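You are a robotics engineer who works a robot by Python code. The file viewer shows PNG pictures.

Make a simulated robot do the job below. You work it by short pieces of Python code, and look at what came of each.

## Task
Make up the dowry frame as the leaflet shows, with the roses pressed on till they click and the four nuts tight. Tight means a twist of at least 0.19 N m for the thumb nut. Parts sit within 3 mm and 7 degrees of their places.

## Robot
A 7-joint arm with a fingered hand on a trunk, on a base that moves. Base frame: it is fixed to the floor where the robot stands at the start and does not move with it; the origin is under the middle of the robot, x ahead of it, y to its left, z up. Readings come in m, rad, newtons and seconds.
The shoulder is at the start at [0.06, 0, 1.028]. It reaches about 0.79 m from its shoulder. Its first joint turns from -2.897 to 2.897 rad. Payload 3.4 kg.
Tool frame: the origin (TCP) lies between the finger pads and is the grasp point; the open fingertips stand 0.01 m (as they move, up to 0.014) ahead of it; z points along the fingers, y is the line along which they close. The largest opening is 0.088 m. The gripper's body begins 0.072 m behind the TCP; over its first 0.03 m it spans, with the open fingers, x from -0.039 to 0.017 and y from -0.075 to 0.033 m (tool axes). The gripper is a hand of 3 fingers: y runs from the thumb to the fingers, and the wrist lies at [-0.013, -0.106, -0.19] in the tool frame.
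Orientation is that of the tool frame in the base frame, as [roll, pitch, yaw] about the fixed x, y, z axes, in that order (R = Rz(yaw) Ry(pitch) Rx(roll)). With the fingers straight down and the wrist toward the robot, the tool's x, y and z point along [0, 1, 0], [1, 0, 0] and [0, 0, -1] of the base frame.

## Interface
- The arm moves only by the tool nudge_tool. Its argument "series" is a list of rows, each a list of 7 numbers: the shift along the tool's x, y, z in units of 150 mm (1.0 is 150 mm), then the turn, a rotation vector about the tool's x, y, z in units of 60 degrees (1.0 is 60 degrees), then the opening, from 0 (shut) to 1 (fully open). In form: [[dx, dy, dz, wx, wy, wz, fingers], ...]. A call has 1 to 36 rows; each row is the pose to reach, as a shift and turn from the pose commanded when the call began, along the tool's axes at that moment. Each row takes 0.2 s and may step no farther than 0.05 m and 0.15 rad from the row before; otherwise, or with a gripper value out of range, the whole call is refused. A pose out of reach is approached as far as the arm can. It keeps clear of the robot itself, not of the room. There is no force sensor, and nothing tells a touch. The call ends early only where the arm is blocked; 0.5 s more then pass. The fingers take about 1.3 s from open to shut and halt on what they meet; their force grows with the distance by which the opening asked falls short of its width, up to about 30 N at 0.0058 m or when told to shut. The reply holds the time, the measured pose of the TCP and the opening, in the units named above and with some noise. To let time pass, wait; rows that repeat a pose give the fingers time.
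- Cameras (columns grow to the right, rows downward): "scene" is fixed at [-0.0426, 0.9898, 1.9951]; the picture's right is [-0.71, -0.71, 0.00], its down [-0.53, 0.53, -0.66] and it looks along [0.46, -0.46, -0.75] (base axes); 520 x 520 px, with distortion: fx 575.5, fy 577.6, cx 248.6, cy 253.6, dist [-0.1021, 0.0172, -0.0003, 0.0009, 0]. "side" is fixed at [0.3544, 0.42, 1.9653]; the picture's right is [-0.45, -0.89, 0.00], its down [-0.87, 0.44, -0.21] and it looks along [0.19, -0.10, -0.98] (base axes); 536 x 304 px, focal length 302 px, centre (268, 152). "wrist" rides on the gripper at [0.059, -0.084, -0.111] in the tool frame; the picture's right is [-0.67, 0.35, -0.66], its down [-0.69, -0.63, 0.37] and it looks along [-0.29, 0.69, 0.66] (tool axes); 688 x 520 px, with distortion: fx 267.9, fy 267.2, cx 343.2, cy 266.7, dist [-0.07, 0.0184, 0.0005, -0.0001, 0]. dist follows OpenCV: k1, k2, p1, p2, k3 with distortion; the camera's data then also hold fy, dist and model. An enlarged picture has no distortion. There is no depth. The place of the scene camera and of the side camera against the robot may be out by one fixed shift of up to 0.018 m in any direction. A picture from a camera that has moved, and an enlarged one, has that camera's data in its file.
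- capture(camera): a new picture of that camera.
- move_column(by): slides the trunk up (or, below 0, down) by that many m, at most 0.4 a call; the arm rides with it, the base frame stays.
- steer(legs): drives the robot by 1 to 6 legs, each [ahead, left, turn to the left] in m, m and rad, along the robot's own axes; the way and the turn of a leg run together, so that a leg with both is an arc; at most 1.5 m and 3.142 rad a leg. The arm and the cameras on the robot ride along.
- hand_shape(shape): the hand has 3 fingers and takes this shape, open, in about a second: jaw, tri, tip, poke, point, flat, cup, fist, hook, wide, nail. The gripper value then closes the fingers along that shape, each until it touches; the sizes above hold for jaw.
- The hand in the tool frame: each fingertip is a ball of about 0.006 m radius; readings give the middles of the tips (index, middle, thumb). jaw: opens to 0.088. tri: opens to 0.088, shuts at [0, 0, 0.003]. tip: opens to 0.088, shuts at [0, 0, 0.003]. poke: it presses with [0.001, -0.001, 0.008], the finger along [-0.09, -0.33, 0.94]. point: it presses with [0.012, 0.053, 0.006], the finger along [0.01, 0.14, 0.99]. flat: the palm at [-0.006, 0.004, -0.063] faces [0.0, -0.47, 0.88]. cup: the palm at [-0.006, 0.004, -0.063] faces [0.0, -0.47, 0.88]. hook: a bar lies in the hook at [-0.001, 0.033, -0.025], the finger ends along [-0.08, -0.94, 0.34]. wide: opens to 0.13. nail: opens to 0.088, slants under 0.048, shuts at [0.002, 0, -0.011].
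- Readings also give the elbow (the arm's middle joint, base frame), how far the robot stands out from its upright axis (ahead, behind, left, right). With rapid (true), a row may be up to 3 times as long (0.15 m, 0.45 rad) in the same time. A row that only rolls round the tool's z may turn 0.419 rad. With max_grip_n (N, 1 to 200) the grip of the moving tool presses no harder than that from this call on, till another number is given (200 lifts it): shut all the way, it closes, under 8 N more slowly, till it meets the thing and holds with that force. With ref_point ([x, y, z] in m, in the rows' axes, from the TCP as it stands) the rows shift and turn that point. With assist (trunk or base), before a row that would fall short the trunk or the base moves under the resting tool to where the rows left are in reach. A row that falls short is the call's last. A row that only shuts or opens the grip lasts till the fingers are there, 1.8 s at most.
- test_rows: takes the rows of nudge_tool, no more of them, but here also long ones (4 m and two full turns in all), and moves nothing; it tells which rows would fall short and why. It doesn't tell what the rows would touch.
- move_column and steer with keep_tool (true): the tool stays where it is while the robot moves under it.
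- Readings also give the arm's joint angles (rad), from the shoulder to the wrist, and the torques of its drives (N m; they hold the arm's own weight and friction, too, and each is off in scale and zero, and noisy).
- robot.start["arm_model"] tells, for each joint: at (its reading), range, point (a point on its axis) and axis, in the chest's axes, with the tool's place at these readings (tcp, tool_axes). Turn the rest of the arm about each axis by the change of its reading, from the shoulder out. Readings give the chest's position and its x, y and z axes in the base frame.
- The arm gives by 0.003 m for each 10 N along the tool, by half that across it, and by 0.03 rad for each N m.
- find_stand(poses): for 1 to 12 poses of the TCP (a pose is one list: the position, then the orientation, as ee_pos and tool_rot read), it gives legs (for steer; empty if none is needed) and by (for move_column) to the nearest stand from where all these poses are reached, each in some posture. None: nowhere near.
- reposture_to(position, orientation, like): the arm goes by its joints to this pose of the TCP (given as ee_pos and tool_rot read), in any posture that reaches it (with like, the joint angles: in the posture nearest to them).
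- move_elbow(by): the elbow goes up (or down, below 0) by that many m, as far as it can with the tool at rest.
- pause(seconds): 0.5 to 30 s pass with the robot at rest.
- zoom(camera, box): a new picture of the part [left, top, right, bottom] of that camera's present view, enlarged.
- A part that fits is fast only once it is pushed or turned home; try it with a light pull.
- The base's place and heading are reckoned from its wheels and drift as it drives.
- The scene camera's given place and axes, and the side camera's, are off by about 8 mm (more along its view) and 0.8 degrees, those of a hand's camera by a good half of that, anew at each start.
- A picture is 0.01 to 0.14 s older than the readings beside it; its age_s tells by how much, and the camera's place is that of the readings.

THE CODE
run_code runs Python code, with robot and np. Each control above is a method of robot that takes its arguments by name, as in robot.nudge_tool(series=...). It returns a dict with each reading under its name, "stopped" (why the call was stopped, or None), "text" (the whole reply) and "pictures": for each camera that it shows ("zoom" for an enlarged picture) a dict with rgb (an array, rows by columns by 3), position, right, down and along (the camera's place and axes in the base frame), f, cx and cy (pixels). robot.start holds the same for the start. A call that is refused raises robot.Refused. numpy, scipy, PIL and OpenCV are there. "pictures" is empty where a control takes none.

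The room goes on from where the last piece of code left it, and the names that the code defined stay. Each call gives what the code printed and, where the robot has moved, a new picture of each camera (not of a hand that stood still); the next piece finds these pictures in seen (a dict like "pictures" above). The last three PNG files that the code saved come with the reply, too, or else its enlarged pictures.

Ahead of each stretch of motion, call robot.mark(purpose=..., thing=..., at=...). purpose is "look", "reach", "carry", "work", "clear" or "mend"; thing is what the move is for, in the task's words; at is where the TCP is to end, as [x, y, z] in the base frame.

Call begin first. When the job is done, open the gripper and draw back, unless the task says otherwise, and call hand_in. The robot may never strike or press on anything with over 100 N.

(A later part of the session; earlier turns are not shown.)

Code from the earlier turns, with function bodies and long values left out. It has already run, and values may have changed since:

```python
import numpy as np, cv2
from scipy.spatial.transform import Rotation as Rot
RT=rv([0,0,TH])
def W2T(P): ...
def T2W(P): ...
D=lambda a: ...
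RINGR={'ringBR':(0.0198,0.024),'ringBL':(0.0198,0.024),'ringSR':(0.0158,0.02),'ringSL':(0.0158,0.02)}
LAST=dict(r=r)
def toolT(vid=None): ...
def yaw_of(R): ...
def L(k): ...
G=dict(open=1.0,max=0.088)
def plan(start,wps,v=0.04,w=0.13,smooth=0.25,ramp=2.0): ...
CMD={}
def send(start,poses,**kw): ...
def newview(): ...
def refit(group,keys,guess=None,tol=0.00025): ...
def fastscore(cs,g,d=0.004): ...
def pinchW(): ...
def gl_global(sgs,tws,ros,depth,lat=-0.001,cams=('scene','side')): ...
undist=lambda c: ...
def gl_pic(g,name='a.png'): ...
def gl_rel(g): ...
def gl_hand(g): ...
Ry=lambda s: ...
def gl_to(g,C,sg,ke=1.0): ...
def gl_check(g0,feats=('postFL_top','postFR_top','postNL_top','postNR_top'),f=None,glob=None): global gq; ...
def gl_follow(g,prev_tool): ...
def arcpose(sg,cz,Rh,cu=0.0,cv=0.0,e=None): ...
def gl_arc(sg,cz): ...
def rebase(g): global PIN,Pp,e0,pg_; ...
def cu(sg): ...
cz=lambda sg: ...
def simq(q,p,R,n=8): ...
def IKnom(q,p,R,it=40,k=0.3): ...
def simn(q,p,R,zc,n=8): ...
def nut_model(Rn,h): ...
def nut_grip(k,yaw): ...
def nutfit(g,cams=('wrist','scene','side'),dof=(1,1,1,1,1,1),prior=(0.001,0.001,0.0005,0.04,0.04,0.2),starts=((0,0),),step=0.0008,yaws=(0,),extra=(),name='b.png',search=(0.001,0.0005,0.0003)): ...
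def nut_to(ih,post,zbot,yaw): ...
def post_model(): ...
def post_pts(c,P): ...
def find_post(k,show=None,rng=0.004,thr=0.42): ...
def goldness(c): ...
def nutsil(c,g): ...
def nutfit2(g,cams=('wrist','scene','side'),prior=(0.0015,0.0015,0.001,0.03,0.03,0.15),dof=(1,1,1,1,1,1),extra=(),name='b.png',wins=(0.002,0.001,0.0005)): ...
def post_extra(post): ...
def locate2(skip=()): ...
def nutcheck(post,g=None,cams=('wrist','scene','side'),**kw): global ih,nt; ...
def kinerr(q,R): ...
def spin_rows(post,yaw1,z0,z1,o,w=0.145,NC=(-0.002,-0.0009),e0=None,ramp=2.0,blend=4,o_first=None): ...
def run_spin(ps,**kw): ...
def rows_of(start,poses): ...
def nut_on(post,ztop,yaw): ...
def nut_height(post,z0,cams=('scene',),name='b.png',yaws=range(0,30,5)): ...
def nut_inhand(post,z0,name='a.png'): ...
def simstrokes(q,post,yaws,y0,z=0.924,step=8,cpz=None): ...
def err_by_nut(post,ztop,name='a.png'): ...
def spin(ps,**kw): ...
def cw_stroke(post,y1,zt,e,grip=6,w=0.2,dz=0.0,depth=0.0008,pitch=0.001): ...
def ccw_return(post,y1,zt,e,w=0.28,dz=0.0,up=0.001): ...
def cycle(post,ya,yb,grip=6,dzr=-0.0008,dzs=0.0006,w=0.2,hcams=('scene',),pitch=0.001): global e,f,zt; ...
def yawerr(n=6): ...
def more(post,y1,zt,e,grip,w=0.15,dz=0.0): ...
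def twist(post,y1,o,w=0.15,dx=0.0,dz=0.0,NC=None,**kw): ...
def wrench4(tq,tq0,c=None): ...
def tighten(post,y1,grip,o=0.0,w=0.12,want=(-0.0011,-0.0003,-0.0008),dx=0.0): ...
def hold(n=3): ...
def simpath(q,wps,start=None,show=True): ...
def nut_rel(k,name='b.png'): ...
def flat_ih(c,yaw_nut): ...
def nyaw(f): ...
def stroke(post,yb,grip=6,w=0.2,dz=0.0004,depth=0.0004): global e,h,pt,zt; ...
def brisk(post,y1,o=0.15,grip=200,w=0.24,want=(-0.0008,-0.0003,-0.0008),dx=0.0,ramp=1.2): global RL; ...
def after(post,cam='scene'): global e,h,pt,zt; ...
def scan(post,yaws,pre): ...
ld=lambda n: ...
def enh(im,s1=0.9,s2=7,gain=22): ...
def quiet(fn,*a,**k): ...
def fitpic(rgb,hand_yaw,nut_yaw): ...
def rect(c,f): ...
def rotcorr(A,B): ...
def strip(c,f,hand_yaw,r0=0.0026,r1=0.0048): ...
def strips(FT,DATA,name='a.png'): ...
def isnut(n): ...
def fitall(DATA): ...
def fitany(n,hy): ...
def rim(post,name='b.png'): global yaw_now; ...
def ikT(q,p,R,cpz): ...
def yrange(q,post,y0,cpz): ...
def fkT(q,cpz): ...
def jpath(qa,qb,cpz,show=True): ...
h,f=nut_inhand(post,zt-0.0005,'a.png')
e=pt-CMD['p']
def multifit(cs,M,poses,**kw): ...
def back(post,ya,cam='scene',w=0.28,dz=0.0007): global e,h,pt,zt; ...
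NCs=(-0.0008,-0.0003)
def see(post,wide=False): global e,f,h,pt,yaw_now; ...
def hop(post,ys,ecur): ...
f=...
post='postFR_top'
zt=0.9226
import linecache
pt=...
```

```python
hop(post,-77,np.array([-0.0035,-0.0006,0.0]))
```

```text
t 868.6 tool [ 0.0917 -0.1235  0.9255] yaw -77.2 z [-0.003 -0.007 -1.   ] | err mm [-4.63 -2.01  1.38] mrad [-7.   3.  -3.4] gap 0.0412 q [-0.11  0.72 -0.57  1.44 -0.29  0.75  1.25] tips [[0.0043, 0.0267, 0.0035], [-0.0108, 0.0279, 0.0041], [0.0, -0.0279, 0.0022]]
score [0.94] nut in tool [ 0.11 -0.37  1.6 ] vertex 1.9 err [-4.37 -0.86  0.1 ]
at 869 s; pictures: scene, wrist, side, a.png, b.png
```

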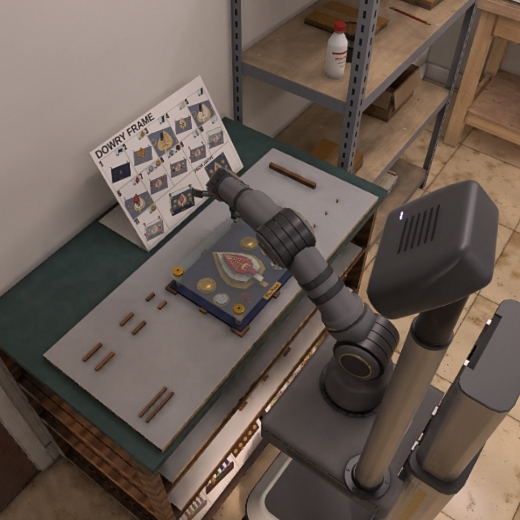

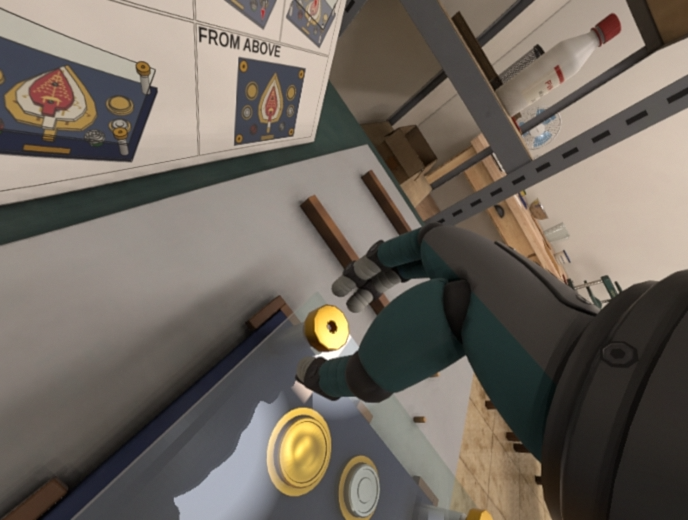

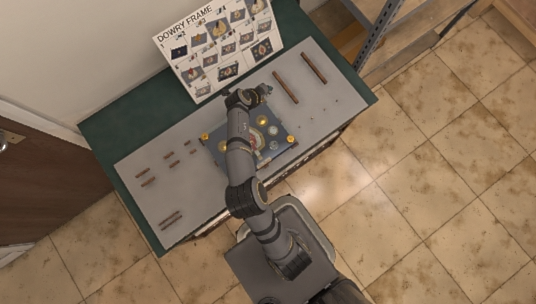

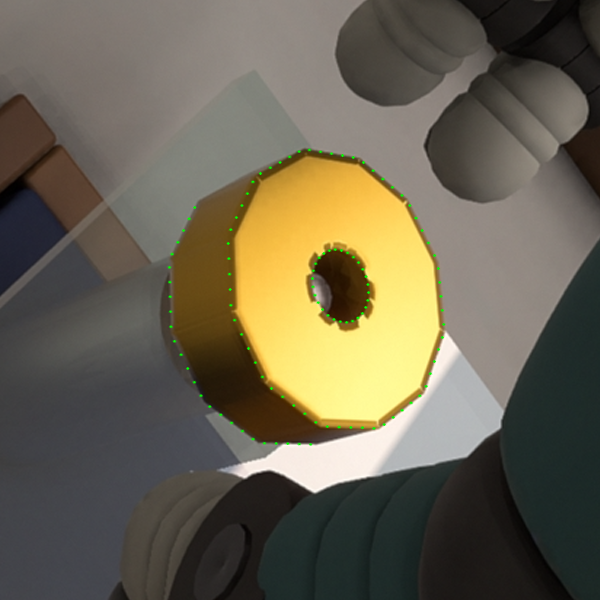

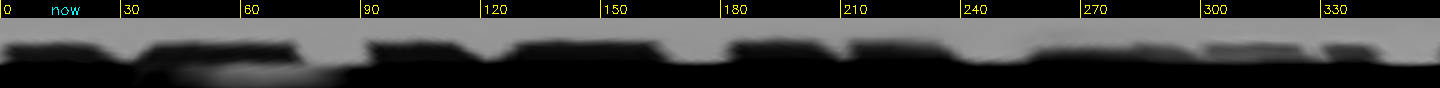

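```python
robot.mark(purpose='work',thing='thumb nut',at=list(T2W(np.r_[L(post)[:2],zt])))
brisk(post,-116,want=(-0.0007,0.0002,-0.0003),dx=0)
refit('board',list(RINGR)); see(post)
```

```text
centre by [ 0.66  0.72 -1.91]
rows 4
loaded: t 871.1 tips [[0.005, 0.0062, 0.0012], [-0.009, 0.0126, 0.0028], [0.0074, 0.0009, -0.0036]] tq [-3.41, -12.08, 0.51, -2.67, 1.43, 2.08, -0.4]
open: t 872.9 tq [1.04, -13.1, -2.75, -4.51, -0.43, 0.01, -0.04] spring-back mrad [4.7 1.7 0. ] mm (tool) [-4.  -5.1  0.7]
F tool [11.1  7.7 -0.8] twist on hand 0.075 +- 0.069 res [ 0.3   0.16  0.33 -0.34 -0.08  0.11  0.  ]
board moved by 3.78 mm -> [-5.94  9.12 -8.46] n 4 res 4e-05
score [0.96] nut in tool [-5.92  1.89  0.15] vertex 0.8 err [-2.5   0.17  0.36]
at 873 s; pictures: scene, wrist, side, a.png, b.png
```

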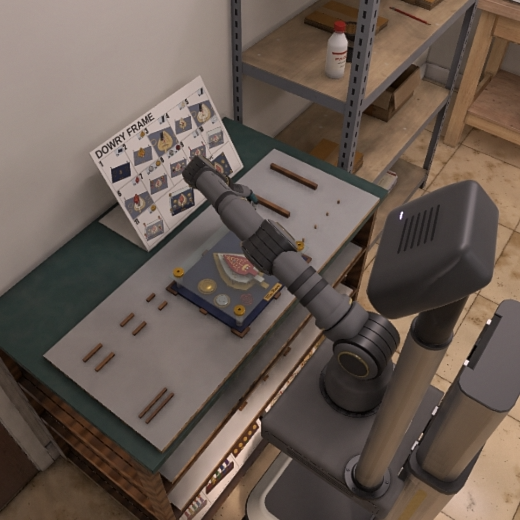

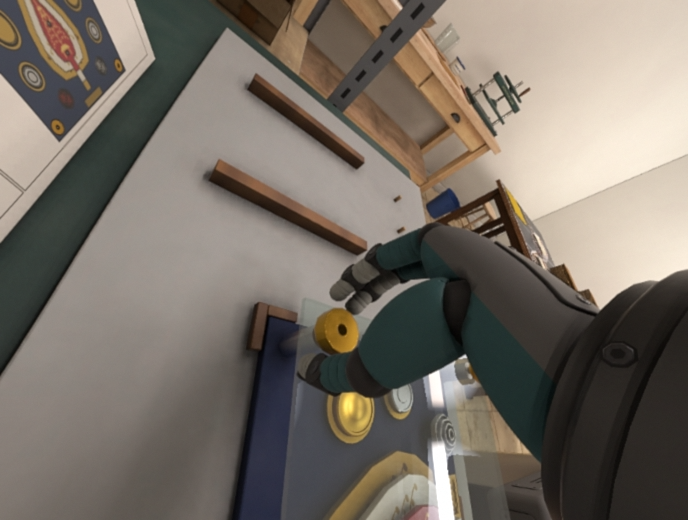

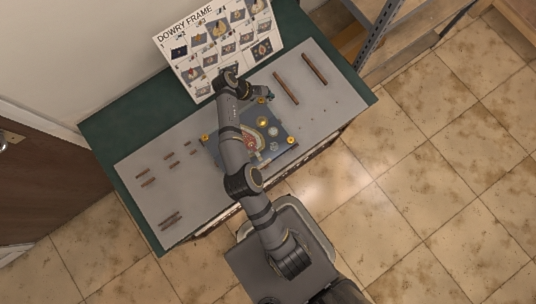

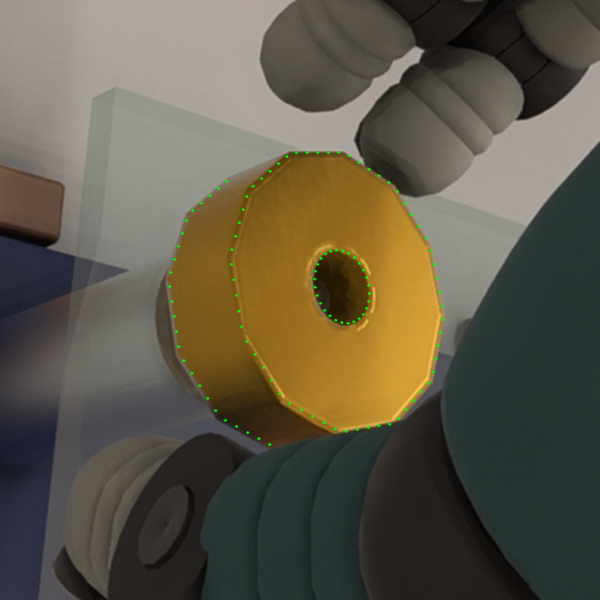

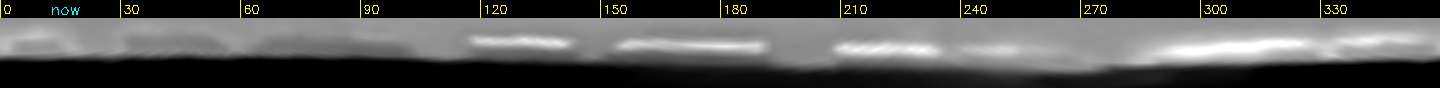

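```python
print(Rot.from_matrix(RT.T@f[1]).as_euler('xyz',degrees=True), W2T(f[0]))
```

```text
[0.        0.        0.8355856] [ 0.09192651 -0.12205922  0.92164559]
at 873 s; pictures: none, as the robot has not moved
```

```python
robot.mark(purpose='mend',thing='thumb nut',at=list(T2W(np.r_[L(post)[:2],zt])))
NCs=(-0.0006,-0.0002)
r=ccw_return(post,-54,zt,e+np.array([-0.0002,0.0006,0.0]),dz=0,up=-0.0003,w=0.24)
see(post,True); p,R=toolT(); print('TCP by readings',p.round(4),'by camera',pt.round(4))
```

```text
score [0.97] nut in tool [ 1.03 -0.44 -1.35] vertex 0.6 err [-3.88 -0.33 -0.56]
TCP by readings [ 0.0918 -0.1221  0.9232] by camera [ 0.0914 -0.123   0.9213]
at 875 s; pictures: scene, wrist, side, a.png, b.png
```

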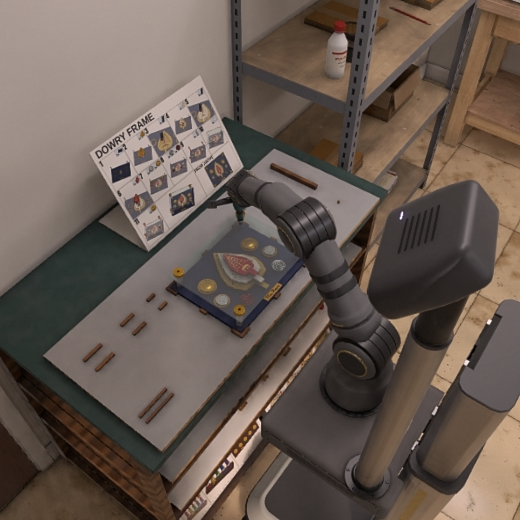

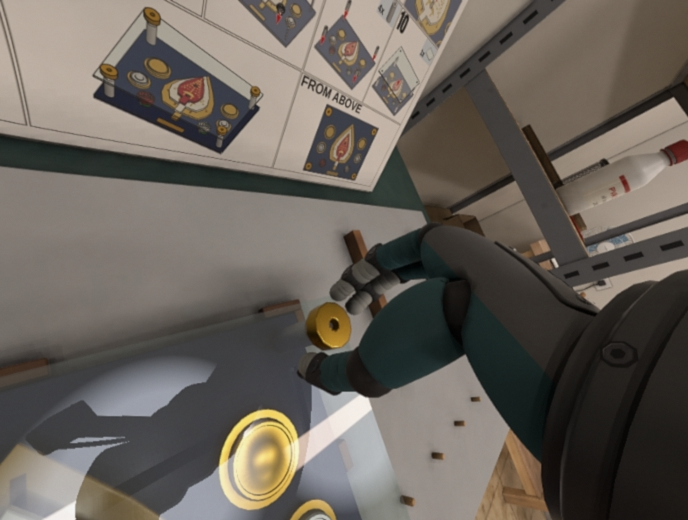

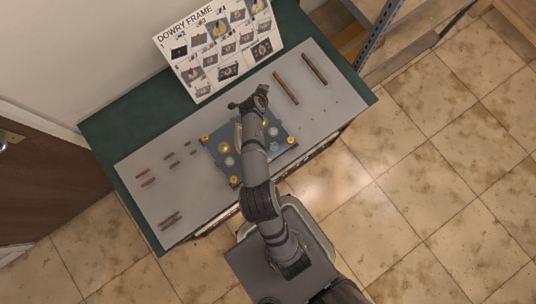

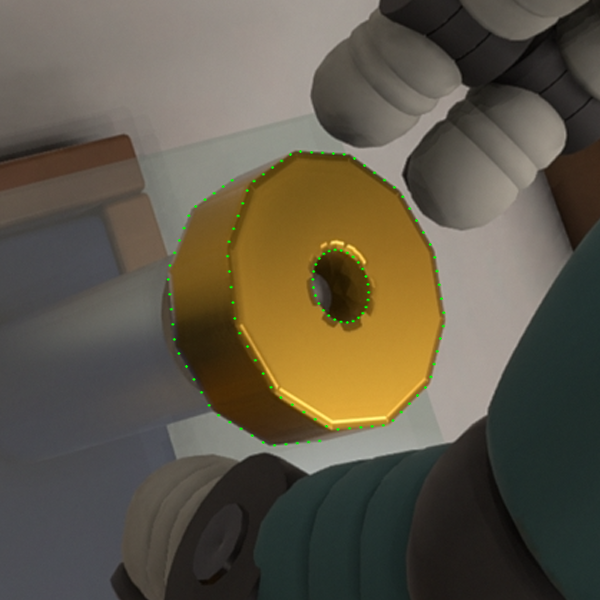

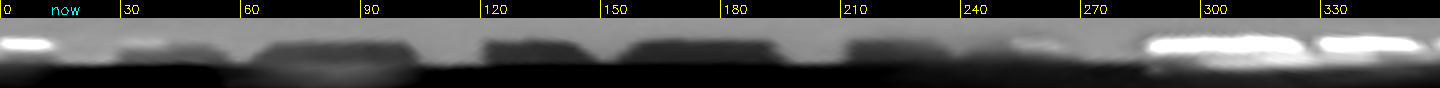

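```python
brisk(post,-97,want=(-0.0003,0.0001,-0.0007),dx=0.0002)
refit('board',list(RINGR)); see(post,True)
```

```text
centre by [0.76 1.22 0.64]
rows 4
loaded: t 877.5 tips [[0.0067, 0.0132, 0.0031], [-0.01, 0.0148, 0.0021], [-0.0029, -0.0148, 0.0006]] tq [2.25, -11.67, -4.59, -4.14, -0.79, 0.67, 0.08]
open: t 878.9 tq [1.09, -11.84, -3.11, -4.68, -0.36, -0.07, -0.02] spring-back mrad [ 1.  1. -4.] mm (tool) [-1.6  3.2  0.1]
F tool [ 2.6 -1.5  1.3] twist on hand 0.201 +- 0.069 res [ 0.28 -0.36  0.17  0.2   0.06 -0.08 -0.  ]
score [0.97] nut in tool [-0.44 -0.36 -0.81] vertex 14.5 err [-4.01 -0.83 -0.67]
at 879 s; pictures: scene, wrist, side, a.png, b.png
```

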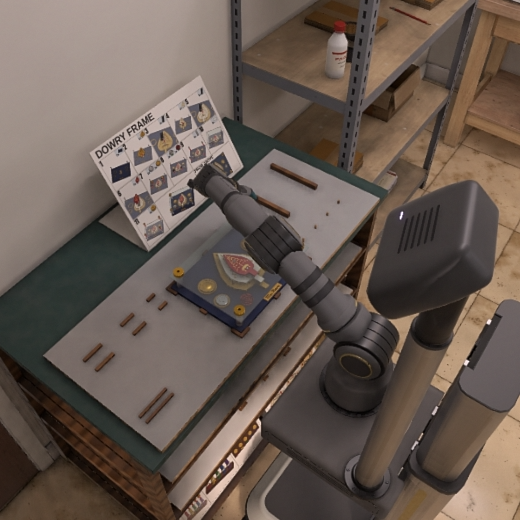

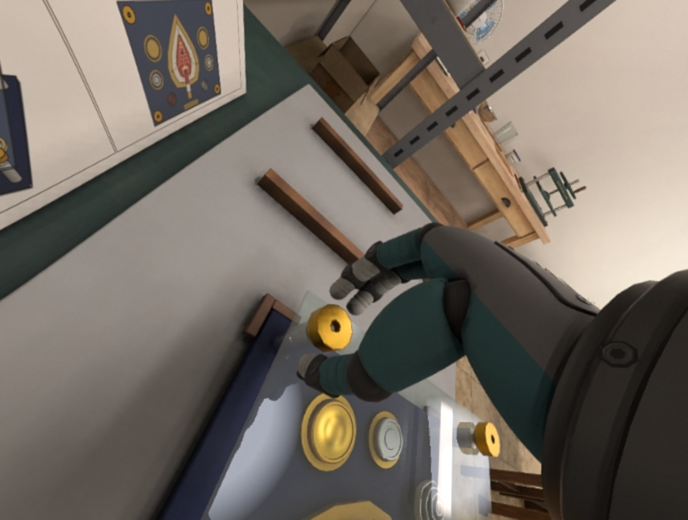

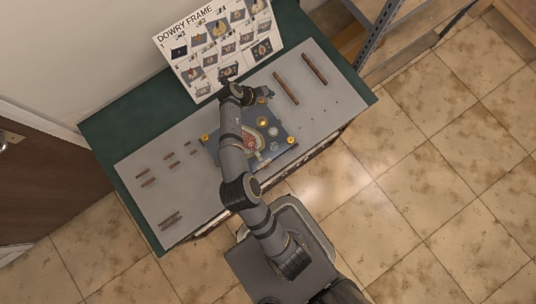

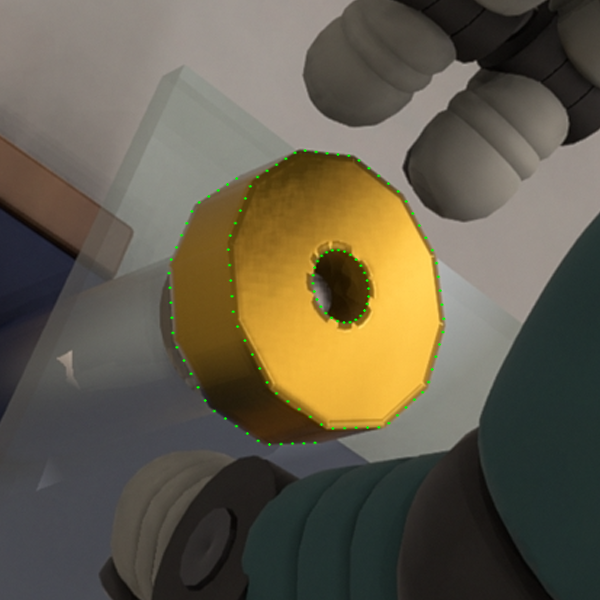

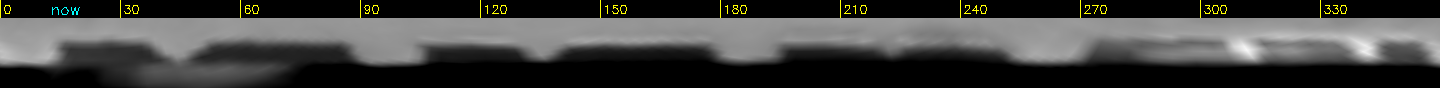

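```python
r=ccw_return(post,-70,zt,e+np.array([0.0,0.0005,0.0]),dz=0,up=-0.0003,w=0.24)
see(post,True); p,R=toolT(); print('TCP by readings',p.round(4),'by camera',pt.round(4))
```

```text
score [0.94] nut in tool [ 0.36 -0.1  -0.53] vertex 14.9 err [-4.95 -0.53 -0.86]
TCP by readings [ 0.0923 -0.1207  0.9245] by camera [ 0.0917 -0.1222  0.9221]
at 880 s; pictures: scene, wrist, side, a.png, b.png
```

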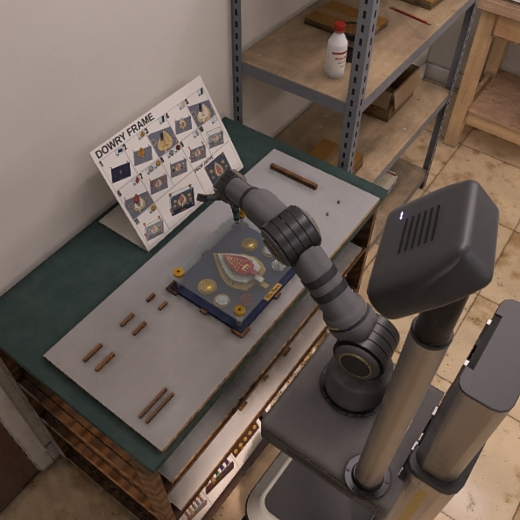

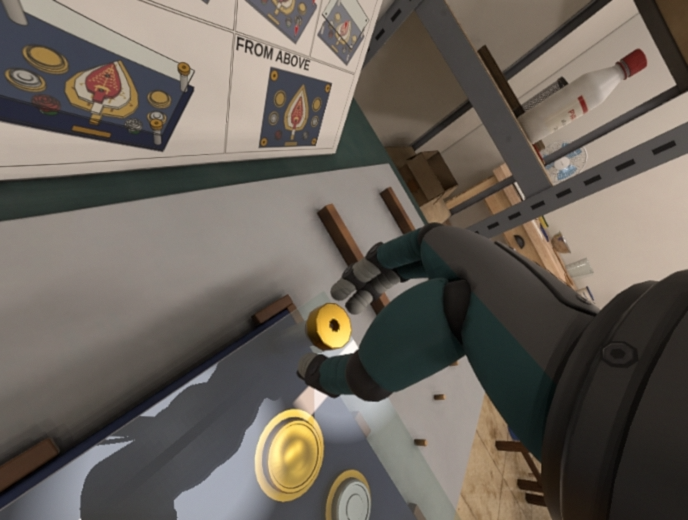

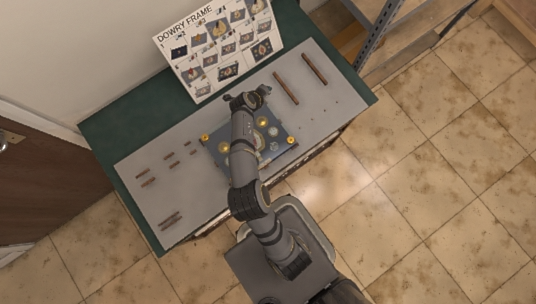

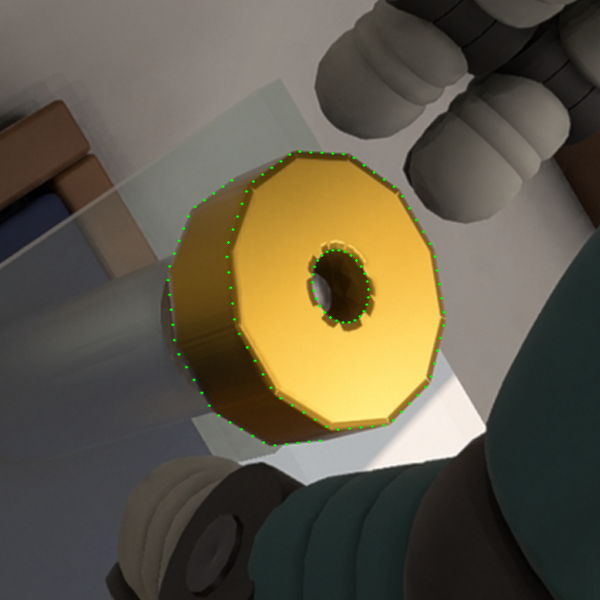

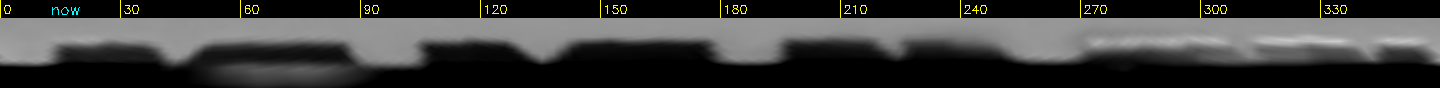

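```python
brisk(post,-111,want=(-0.0003,0.0001,-0.0007),dx=0.0002)
refit('board',list(RINGR)); see(post,True)
```

```text
centre by [ 0.55  0.42 -0.18]
rows 4
loaded: t 882.9 tips [[0.0058, 0.0131, 0.0021], [-0.0096, 0.0143, 0.0031], [-0.006, -0.0144, 0.0006]] tq [2.1, -12.47, -3.4, -3.32, -0.47, 1.16, -0.01]
open: t 884.0 tq [1.15, -12.59, -3.03, -4.52, -0.4, -0.03, -0.04] spring-back mrad [ 0.4  2.  -1. ] mm (tool) [-2.8 -0.3 -1.2]
F tool [ 4.7 -0.6  0.9] twist on hand 0.212 +- 0.069 res [-0.22  0.04 -0.08  0.09 -0.04 -0.02  0.  ]
score [0.98] nut in tool [-1.1   1.12  0.41] vertex 5.0 err [-4.04  0.19  0.12]
at 884 s; pictures: scene, wrist, side, a.png, b.png
```

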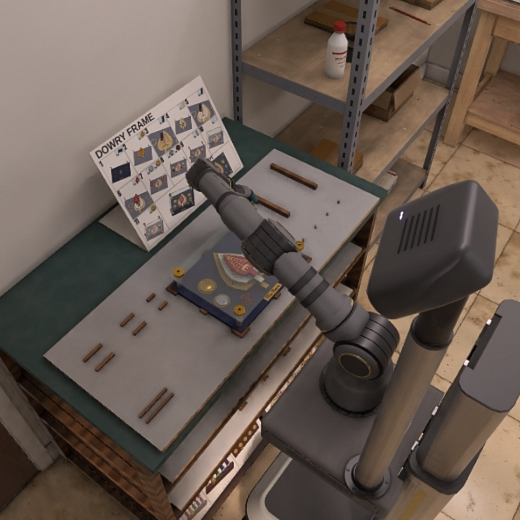

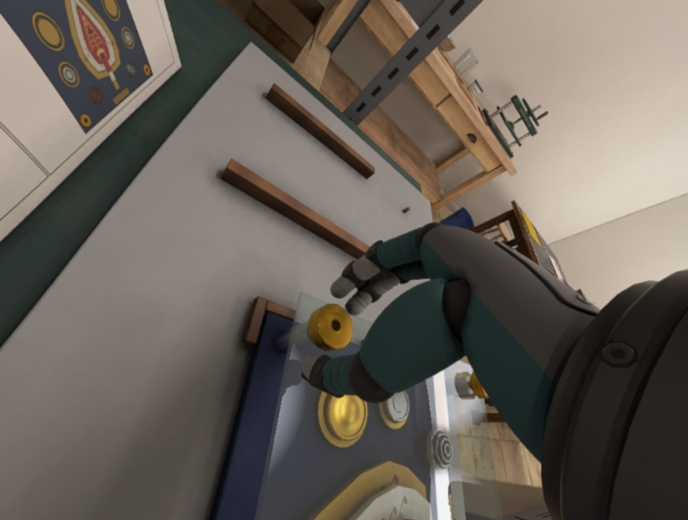

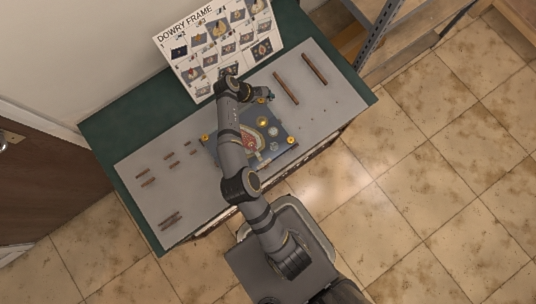

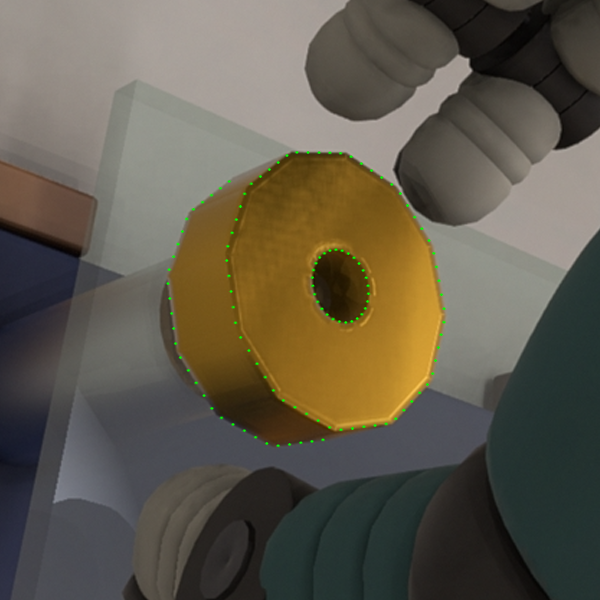

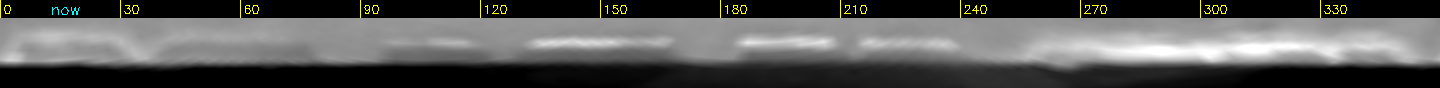

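```python
NCs=(-0.0008,-0.0002)
r=ccw_return(post,-51,zt,e+np.array([0.0,0.0005,-0.0003]),dz=0,up=-0.0003,w=0.24)
see(post,True); p,R=toolT(); print('TCP by readings',p.round(4),'by camera',pt.round(4))
```

```text
score [0.94] nut in tool [ 0.09 -1.11  0.22] vertex 5.1 err [-4.16 -0.48  0.37]
TCP by readings [ 0.0926 -0.1219  0.9236] by camera [ 0.0926 -0.1229  0.9228]
at 886 s; pictures: scene, wrist, side, a.png, b.png
```

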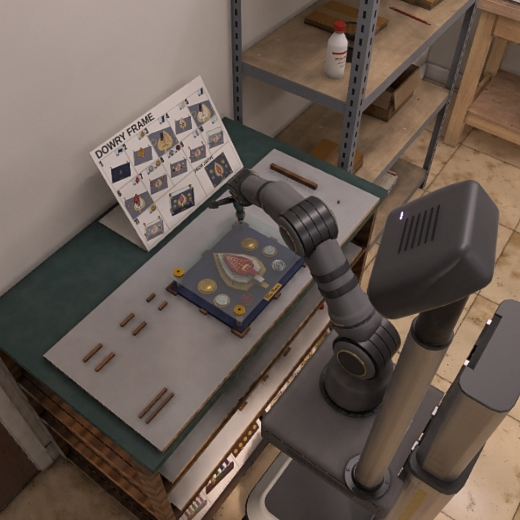

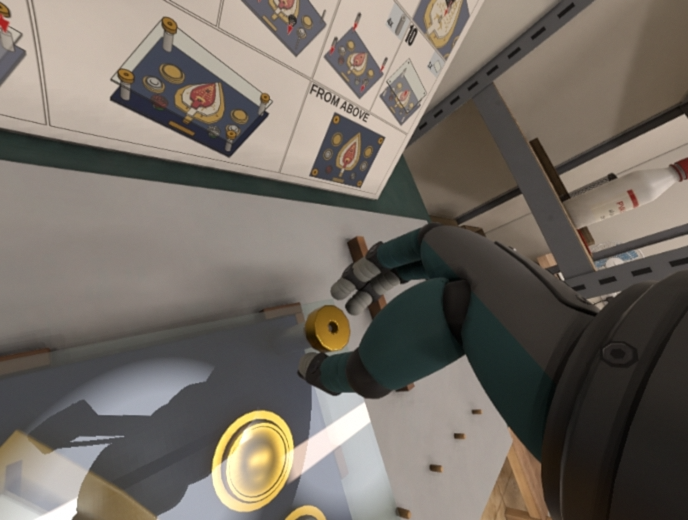

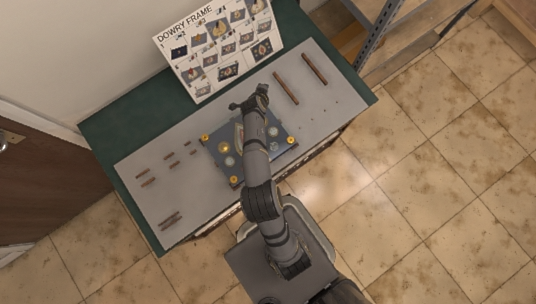

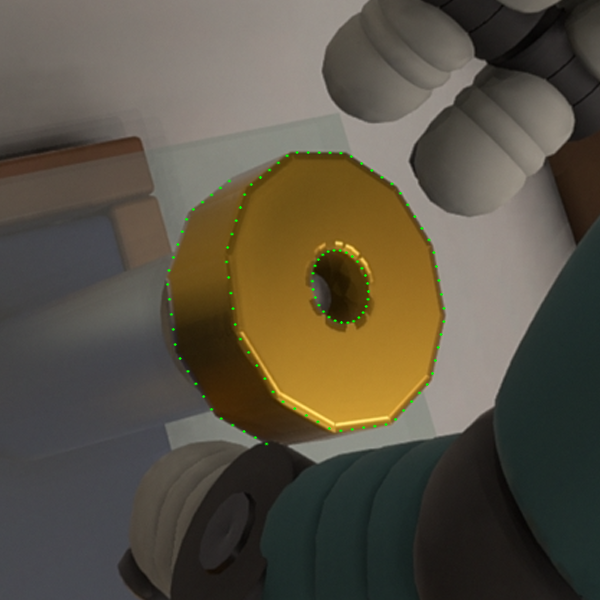

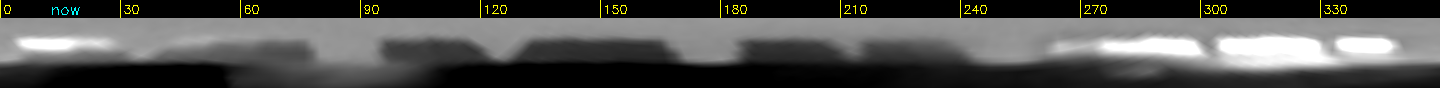

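```python
def brisk2(post,y1,o=0.15,grip=200,w=0.24,want=(-0.0008,-0.0003,-0.0008),dx=0.0,ramp=1.2):
    global RL
    p0=CMD['p'].copy(); R0=CMD['R']; p,R=toolT(); d=R@(h[0]-np.array(want)); print('centre by',(d*1000).round(2))
    z0=p0[2]+e[2]; ps,Qs,d0=spin_rows(post,y1,z0,z0,o,e0=e,w=w,blend=1e9,NC=tuple(h[0][:2]),ramp=ramp); n=len(ps); print('rows',n)
    ps=[(pp+RR@(R.T@d)+RR[:,0]*dx*(i+1)/n,RR,oo) for i,(pp,RR,oo) in enumerate(ps)]
    RL=run_spin([(p0+d,R0,0.32),(p0+d,R0,o)]+ps,max_grip_n=grip)
    p1=CMD['p'].copy(); R1=CMD['R']; th=RL['fingertips'][2]
    if th[1]>-0.009:
        s=np.sign(th[0]); print('thumb slid off'); p2=p1+R1[:,0]*s*0.009; send((p1,R1,o),[(p1+R1[:,0]*s*0.005,R1,o),(p2,R1,o),(p2,R1,0.42)])
    else: send((p1,R1,o),[(p1,R1,0.42)])
    r=LAST['r']; newview()
    print('loaded: t',RL['t'],'tips',RL['fingertips'],'tq',RL['joint torques']); print('open: t',r['t'],'tq',r['joint torques'])
    wrench4(RL['joint torques'],r['joint torques'])
brisk2(post,-89,want=(-0.0005,0.0001,-0.0005),dx=0.0)
refit('board',list(RINGR)); see(post,True)
```

```text
centre by [-0.3   1.31 -0.71]
rows 4
loaded: t 888.1 tips [[0.0073, 0.0159, 0.0032], [-0.0093, 0.0121, 0.0018], [-0.0052, -0.0146, 0.0011]] tq [-0.16, -11.57, -2.24, -6.17, 0.08, -0.62, 0.2]
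open: t 889.5 tq [1.14, -11.74, -2.87, -4.44, -0.32, -0.13, -0.04]
F tool [-3.8  0.8 -0.2] twist on hand 0.163 +- 0.068 res [ 0.17 -0.58  0.22  0.51 -0.02 -0.2   0.  ]
board moved by 1.07 mm -> [-5.22  8.85 -4.82] n 4 res 4e-05
score [0.95] nut in tool [-0.29  1.5  -1.33] vertex 4.7 err [-3.31  0.81 -0.4 ]
at 890 s; pictures: scene, wrist, side, a.png, b.png
```

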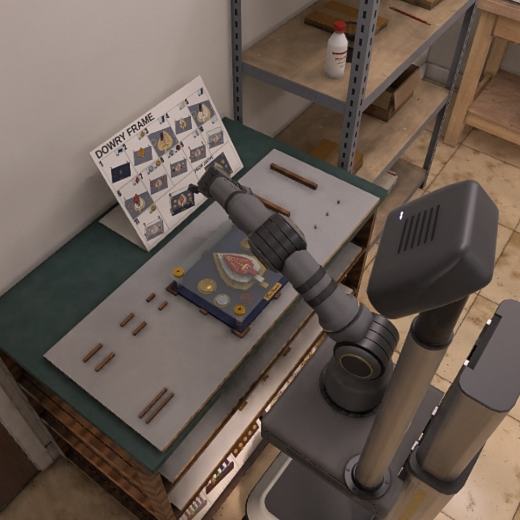

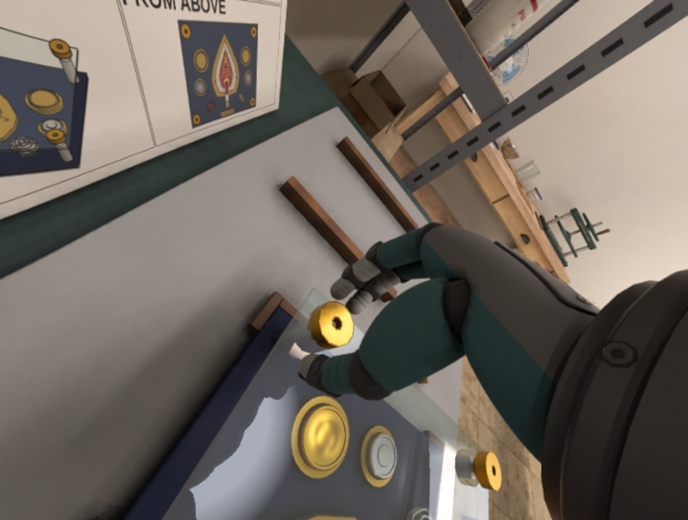

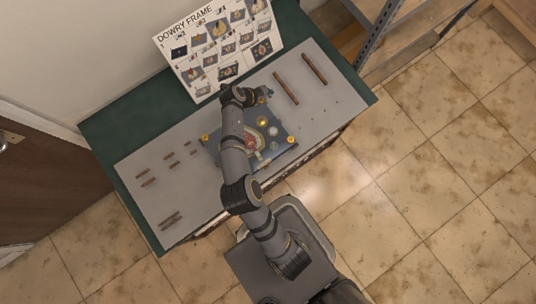

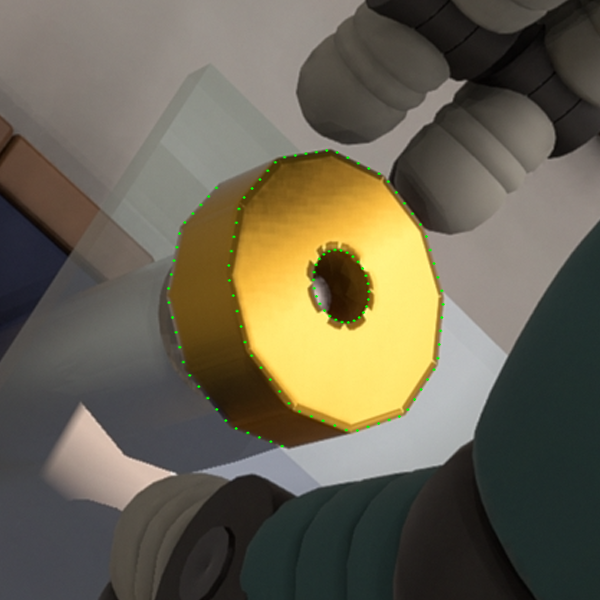

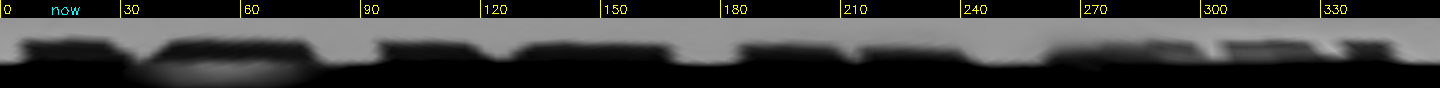

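```python
NCs=(-0.0006,0.0)
r=ccw_return(post,-75.5,zt,e+np.array([-0.0003,0.0,0.0]),dz=0,up=-0.0005,w=0.2)
see(post,True); p,R=toolT(); print('TCP by readings',p.round(4),'by camera',pt.round(4),'yaw',yaw_of(R))
```

```text
score [0.93] nut in tool [-0.1  -1.38 -0.32] vertex 5.1 err [-3.75 -0.64 -0.2 ]
TCP by readings [ 0.0933 -0.1242  0.9235] by camera [ 0.0924 -0.1233  0.9223] yaw -75.48918421354523
at 891 s; pictures: scene, wrist, side, a.png, b.png
```

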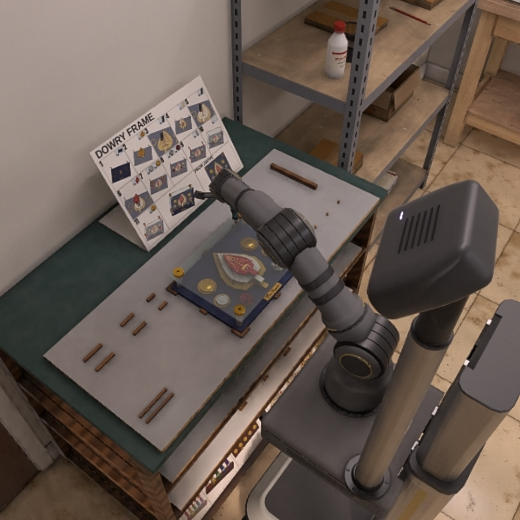

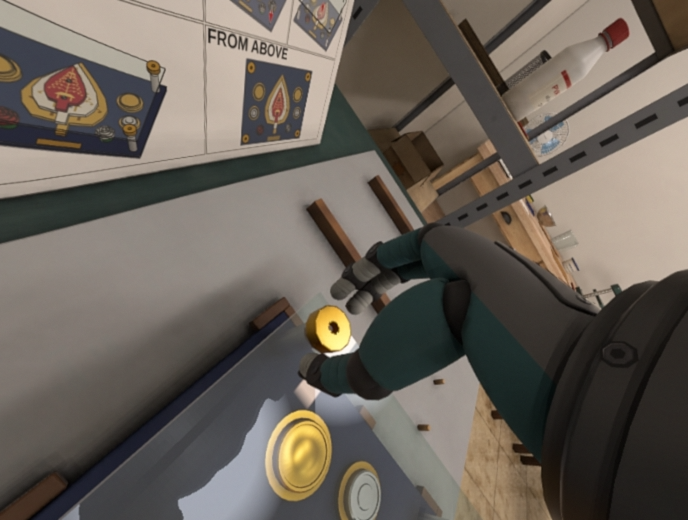

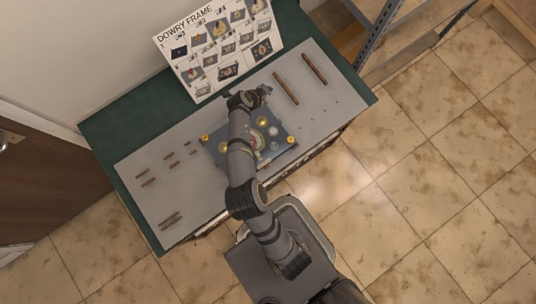

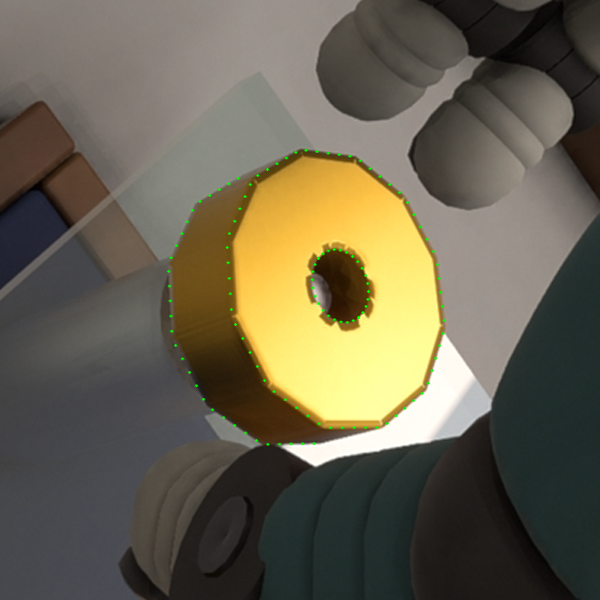

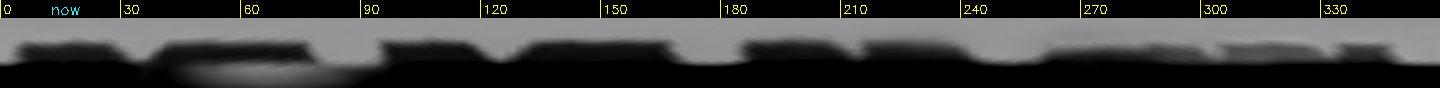

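```python
brisk2(post,-101,want=(-0.0006,0.0,-0.0006),dx=0.0)
refit('board',list(RINGR)); see(post,True)
```

```text
centre by [ 0.14  1.46 -0.28]
rows 3
loaded: t 892.7 tips [[0.0065, 0.013, 0.0034], [-0.0091, 0.0162, 0.0035], [-0.0023, -0.0149, 0.0023]] tq [1.78, -11.86, -3.71, -3.61, -0.5, 1.09, -0.04]
open: t 894.0 tq [1.18, -12.26, -2.99, -4.7, -0.37, -0.09, -0.05]
F tool [4.6 0.1 1.1] twist on hand 0.187 +- 0.069 res [ 0.17 -0.3   0.16  0.19  0.01 -0.07 -0.  ]
board moved by 1.02 mm -> [-5.88  8.46 -8.48] n 4 res 0.0001
score [0.95] nut in tool [-1.47  0.87 -1.28] vertex 4.8 err [-3.88 -0.59 -0.97]
at 894 s; pictures: scene, wrist, side, a.png, b.png
```

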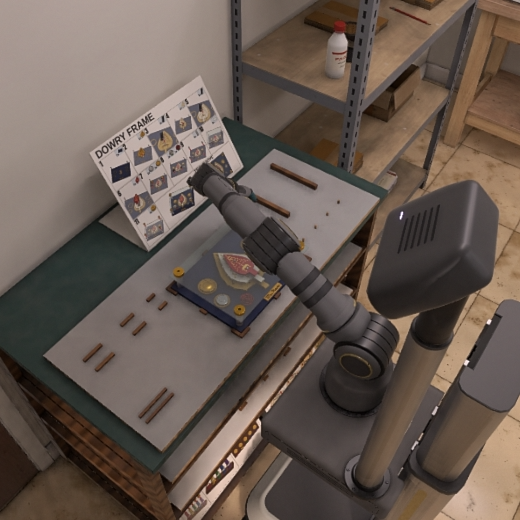

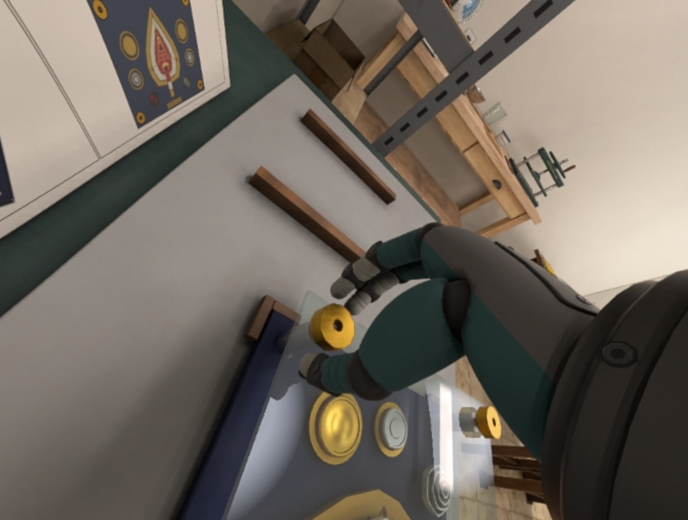

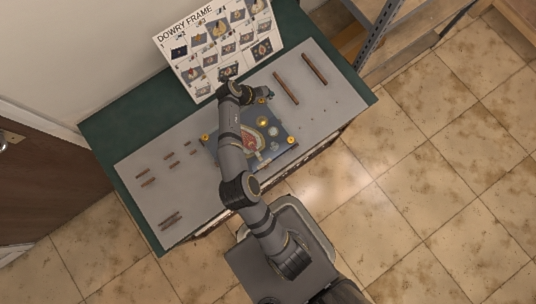

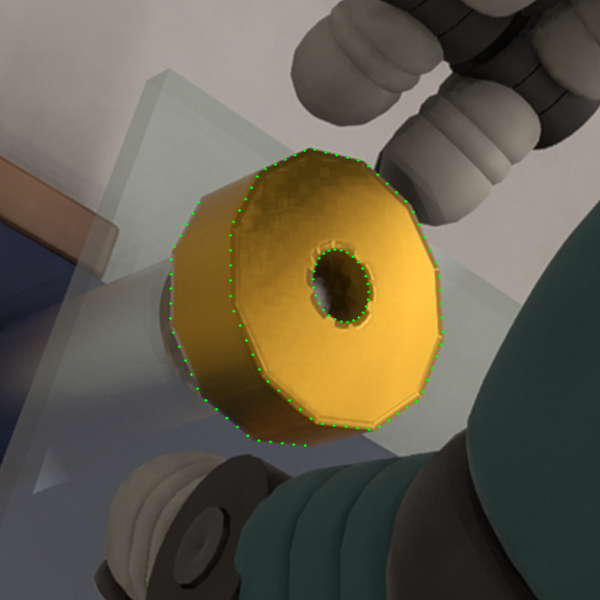

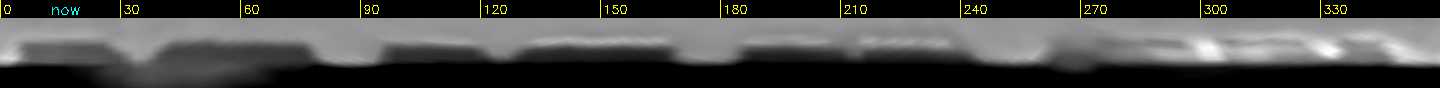

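```python
import re
print({k:RL[k] for k in RL if k not in('pictures','text')})
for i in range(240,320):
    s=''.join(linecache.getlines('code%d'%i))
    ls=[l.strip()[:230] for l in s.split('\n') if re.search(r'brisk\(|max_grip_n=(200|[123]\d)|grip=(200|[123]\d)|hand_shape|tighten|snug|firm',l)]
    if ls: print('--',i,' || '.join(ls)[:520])
```

```text
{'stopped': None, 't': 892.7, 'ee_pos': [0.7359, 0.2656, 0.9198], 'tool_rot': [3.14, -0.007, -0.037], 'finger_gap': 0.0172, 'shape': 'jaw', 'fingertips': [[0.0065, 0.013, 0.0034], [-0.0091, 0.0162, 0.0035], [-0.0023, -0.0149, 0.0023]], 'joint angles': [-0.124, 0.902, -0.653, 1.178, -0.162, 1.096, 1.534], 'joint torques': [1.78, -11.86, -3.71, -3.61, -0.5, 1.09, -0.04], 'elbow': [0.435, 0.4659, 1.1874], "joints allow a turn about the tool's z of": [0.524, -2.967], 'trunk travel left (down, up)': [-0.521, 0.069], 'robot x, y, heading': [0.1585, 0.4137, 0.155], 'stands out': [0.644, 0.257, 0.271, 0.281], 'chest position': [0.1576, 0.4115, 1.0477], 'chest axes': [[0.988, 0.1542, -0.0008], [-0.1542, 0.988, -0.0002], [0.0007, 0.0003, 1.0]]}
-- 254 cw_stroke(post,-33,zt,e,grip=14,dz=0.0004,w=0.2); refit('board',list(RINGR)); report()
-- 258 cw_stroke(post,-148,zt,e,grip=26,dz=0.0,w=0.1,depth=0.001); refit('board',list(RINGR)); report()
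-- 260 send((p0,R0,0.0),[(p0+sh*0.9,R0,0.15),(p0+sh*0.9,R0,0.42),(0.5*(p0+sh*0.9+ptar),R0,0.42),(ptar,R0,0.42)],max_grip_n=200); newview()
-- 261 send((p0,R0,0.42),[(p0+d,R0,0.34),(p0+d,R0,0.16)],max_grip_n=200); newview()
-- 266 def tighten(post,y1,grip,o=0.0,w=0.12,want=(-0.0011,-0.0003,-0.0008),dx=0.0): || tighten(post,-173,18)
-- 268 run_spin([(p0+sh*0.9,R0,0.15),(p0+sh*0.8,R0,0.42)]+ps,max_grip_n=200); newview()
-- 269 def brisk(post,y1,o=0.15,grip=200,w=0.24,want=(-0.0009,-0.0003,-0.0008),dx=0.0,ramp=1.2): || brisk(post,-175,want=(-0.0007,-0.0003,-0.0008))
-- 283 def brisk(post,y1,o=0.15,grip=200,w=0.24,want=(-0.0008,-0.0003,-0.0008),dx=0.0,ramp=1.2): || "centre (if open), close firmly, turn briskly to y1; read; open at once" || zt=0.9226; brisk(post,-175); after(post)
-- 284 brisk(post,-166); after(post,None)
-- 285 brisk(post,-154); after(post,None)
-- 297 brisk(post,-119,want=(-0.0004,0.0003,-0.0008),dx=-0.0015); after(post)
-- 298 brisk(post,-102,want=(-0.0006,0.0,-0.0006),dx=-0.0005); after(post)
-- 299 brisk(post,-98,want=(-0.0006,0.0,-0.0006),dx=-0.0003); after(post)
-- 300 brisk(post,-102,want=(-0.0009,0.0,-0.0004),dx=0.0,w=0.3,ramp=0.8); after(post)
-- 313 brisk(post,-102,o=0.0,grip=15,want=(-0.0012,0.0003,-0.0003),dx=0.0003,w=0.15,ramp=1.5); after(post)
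at 894 s; pictures: none, as the robot has not moved
```

```python
robot.mark(purpose='work',thing='thumb nut',at=list(T2W(np.r_[L(post)[:2],zt])))
NCs=(-0.0006,0.0)
r=ccw_return(post,-78,zt,e+np.array([-0.0003,0.0008,0.0]),dz=0,up=-0.0003,w=0.2)
see(post,True); p,R=toolT(); print('TCP by readings',p.round(4),'by camera',pt.round(4),'yaw',yaw_of(R))
```

```text
score [0.94] nut in tool [-1.1  -0.35  1.35] vertex 5.0 err [-3.62  0.    0.74]
TCP by readings [ 0.0932 -0.1231  0.9238] by camera [ 0.0931 -0.1221  0.9239] yaw -77.8603947651527
at 895 s; pictures: scene, wrist, side, a.png, b.png
```

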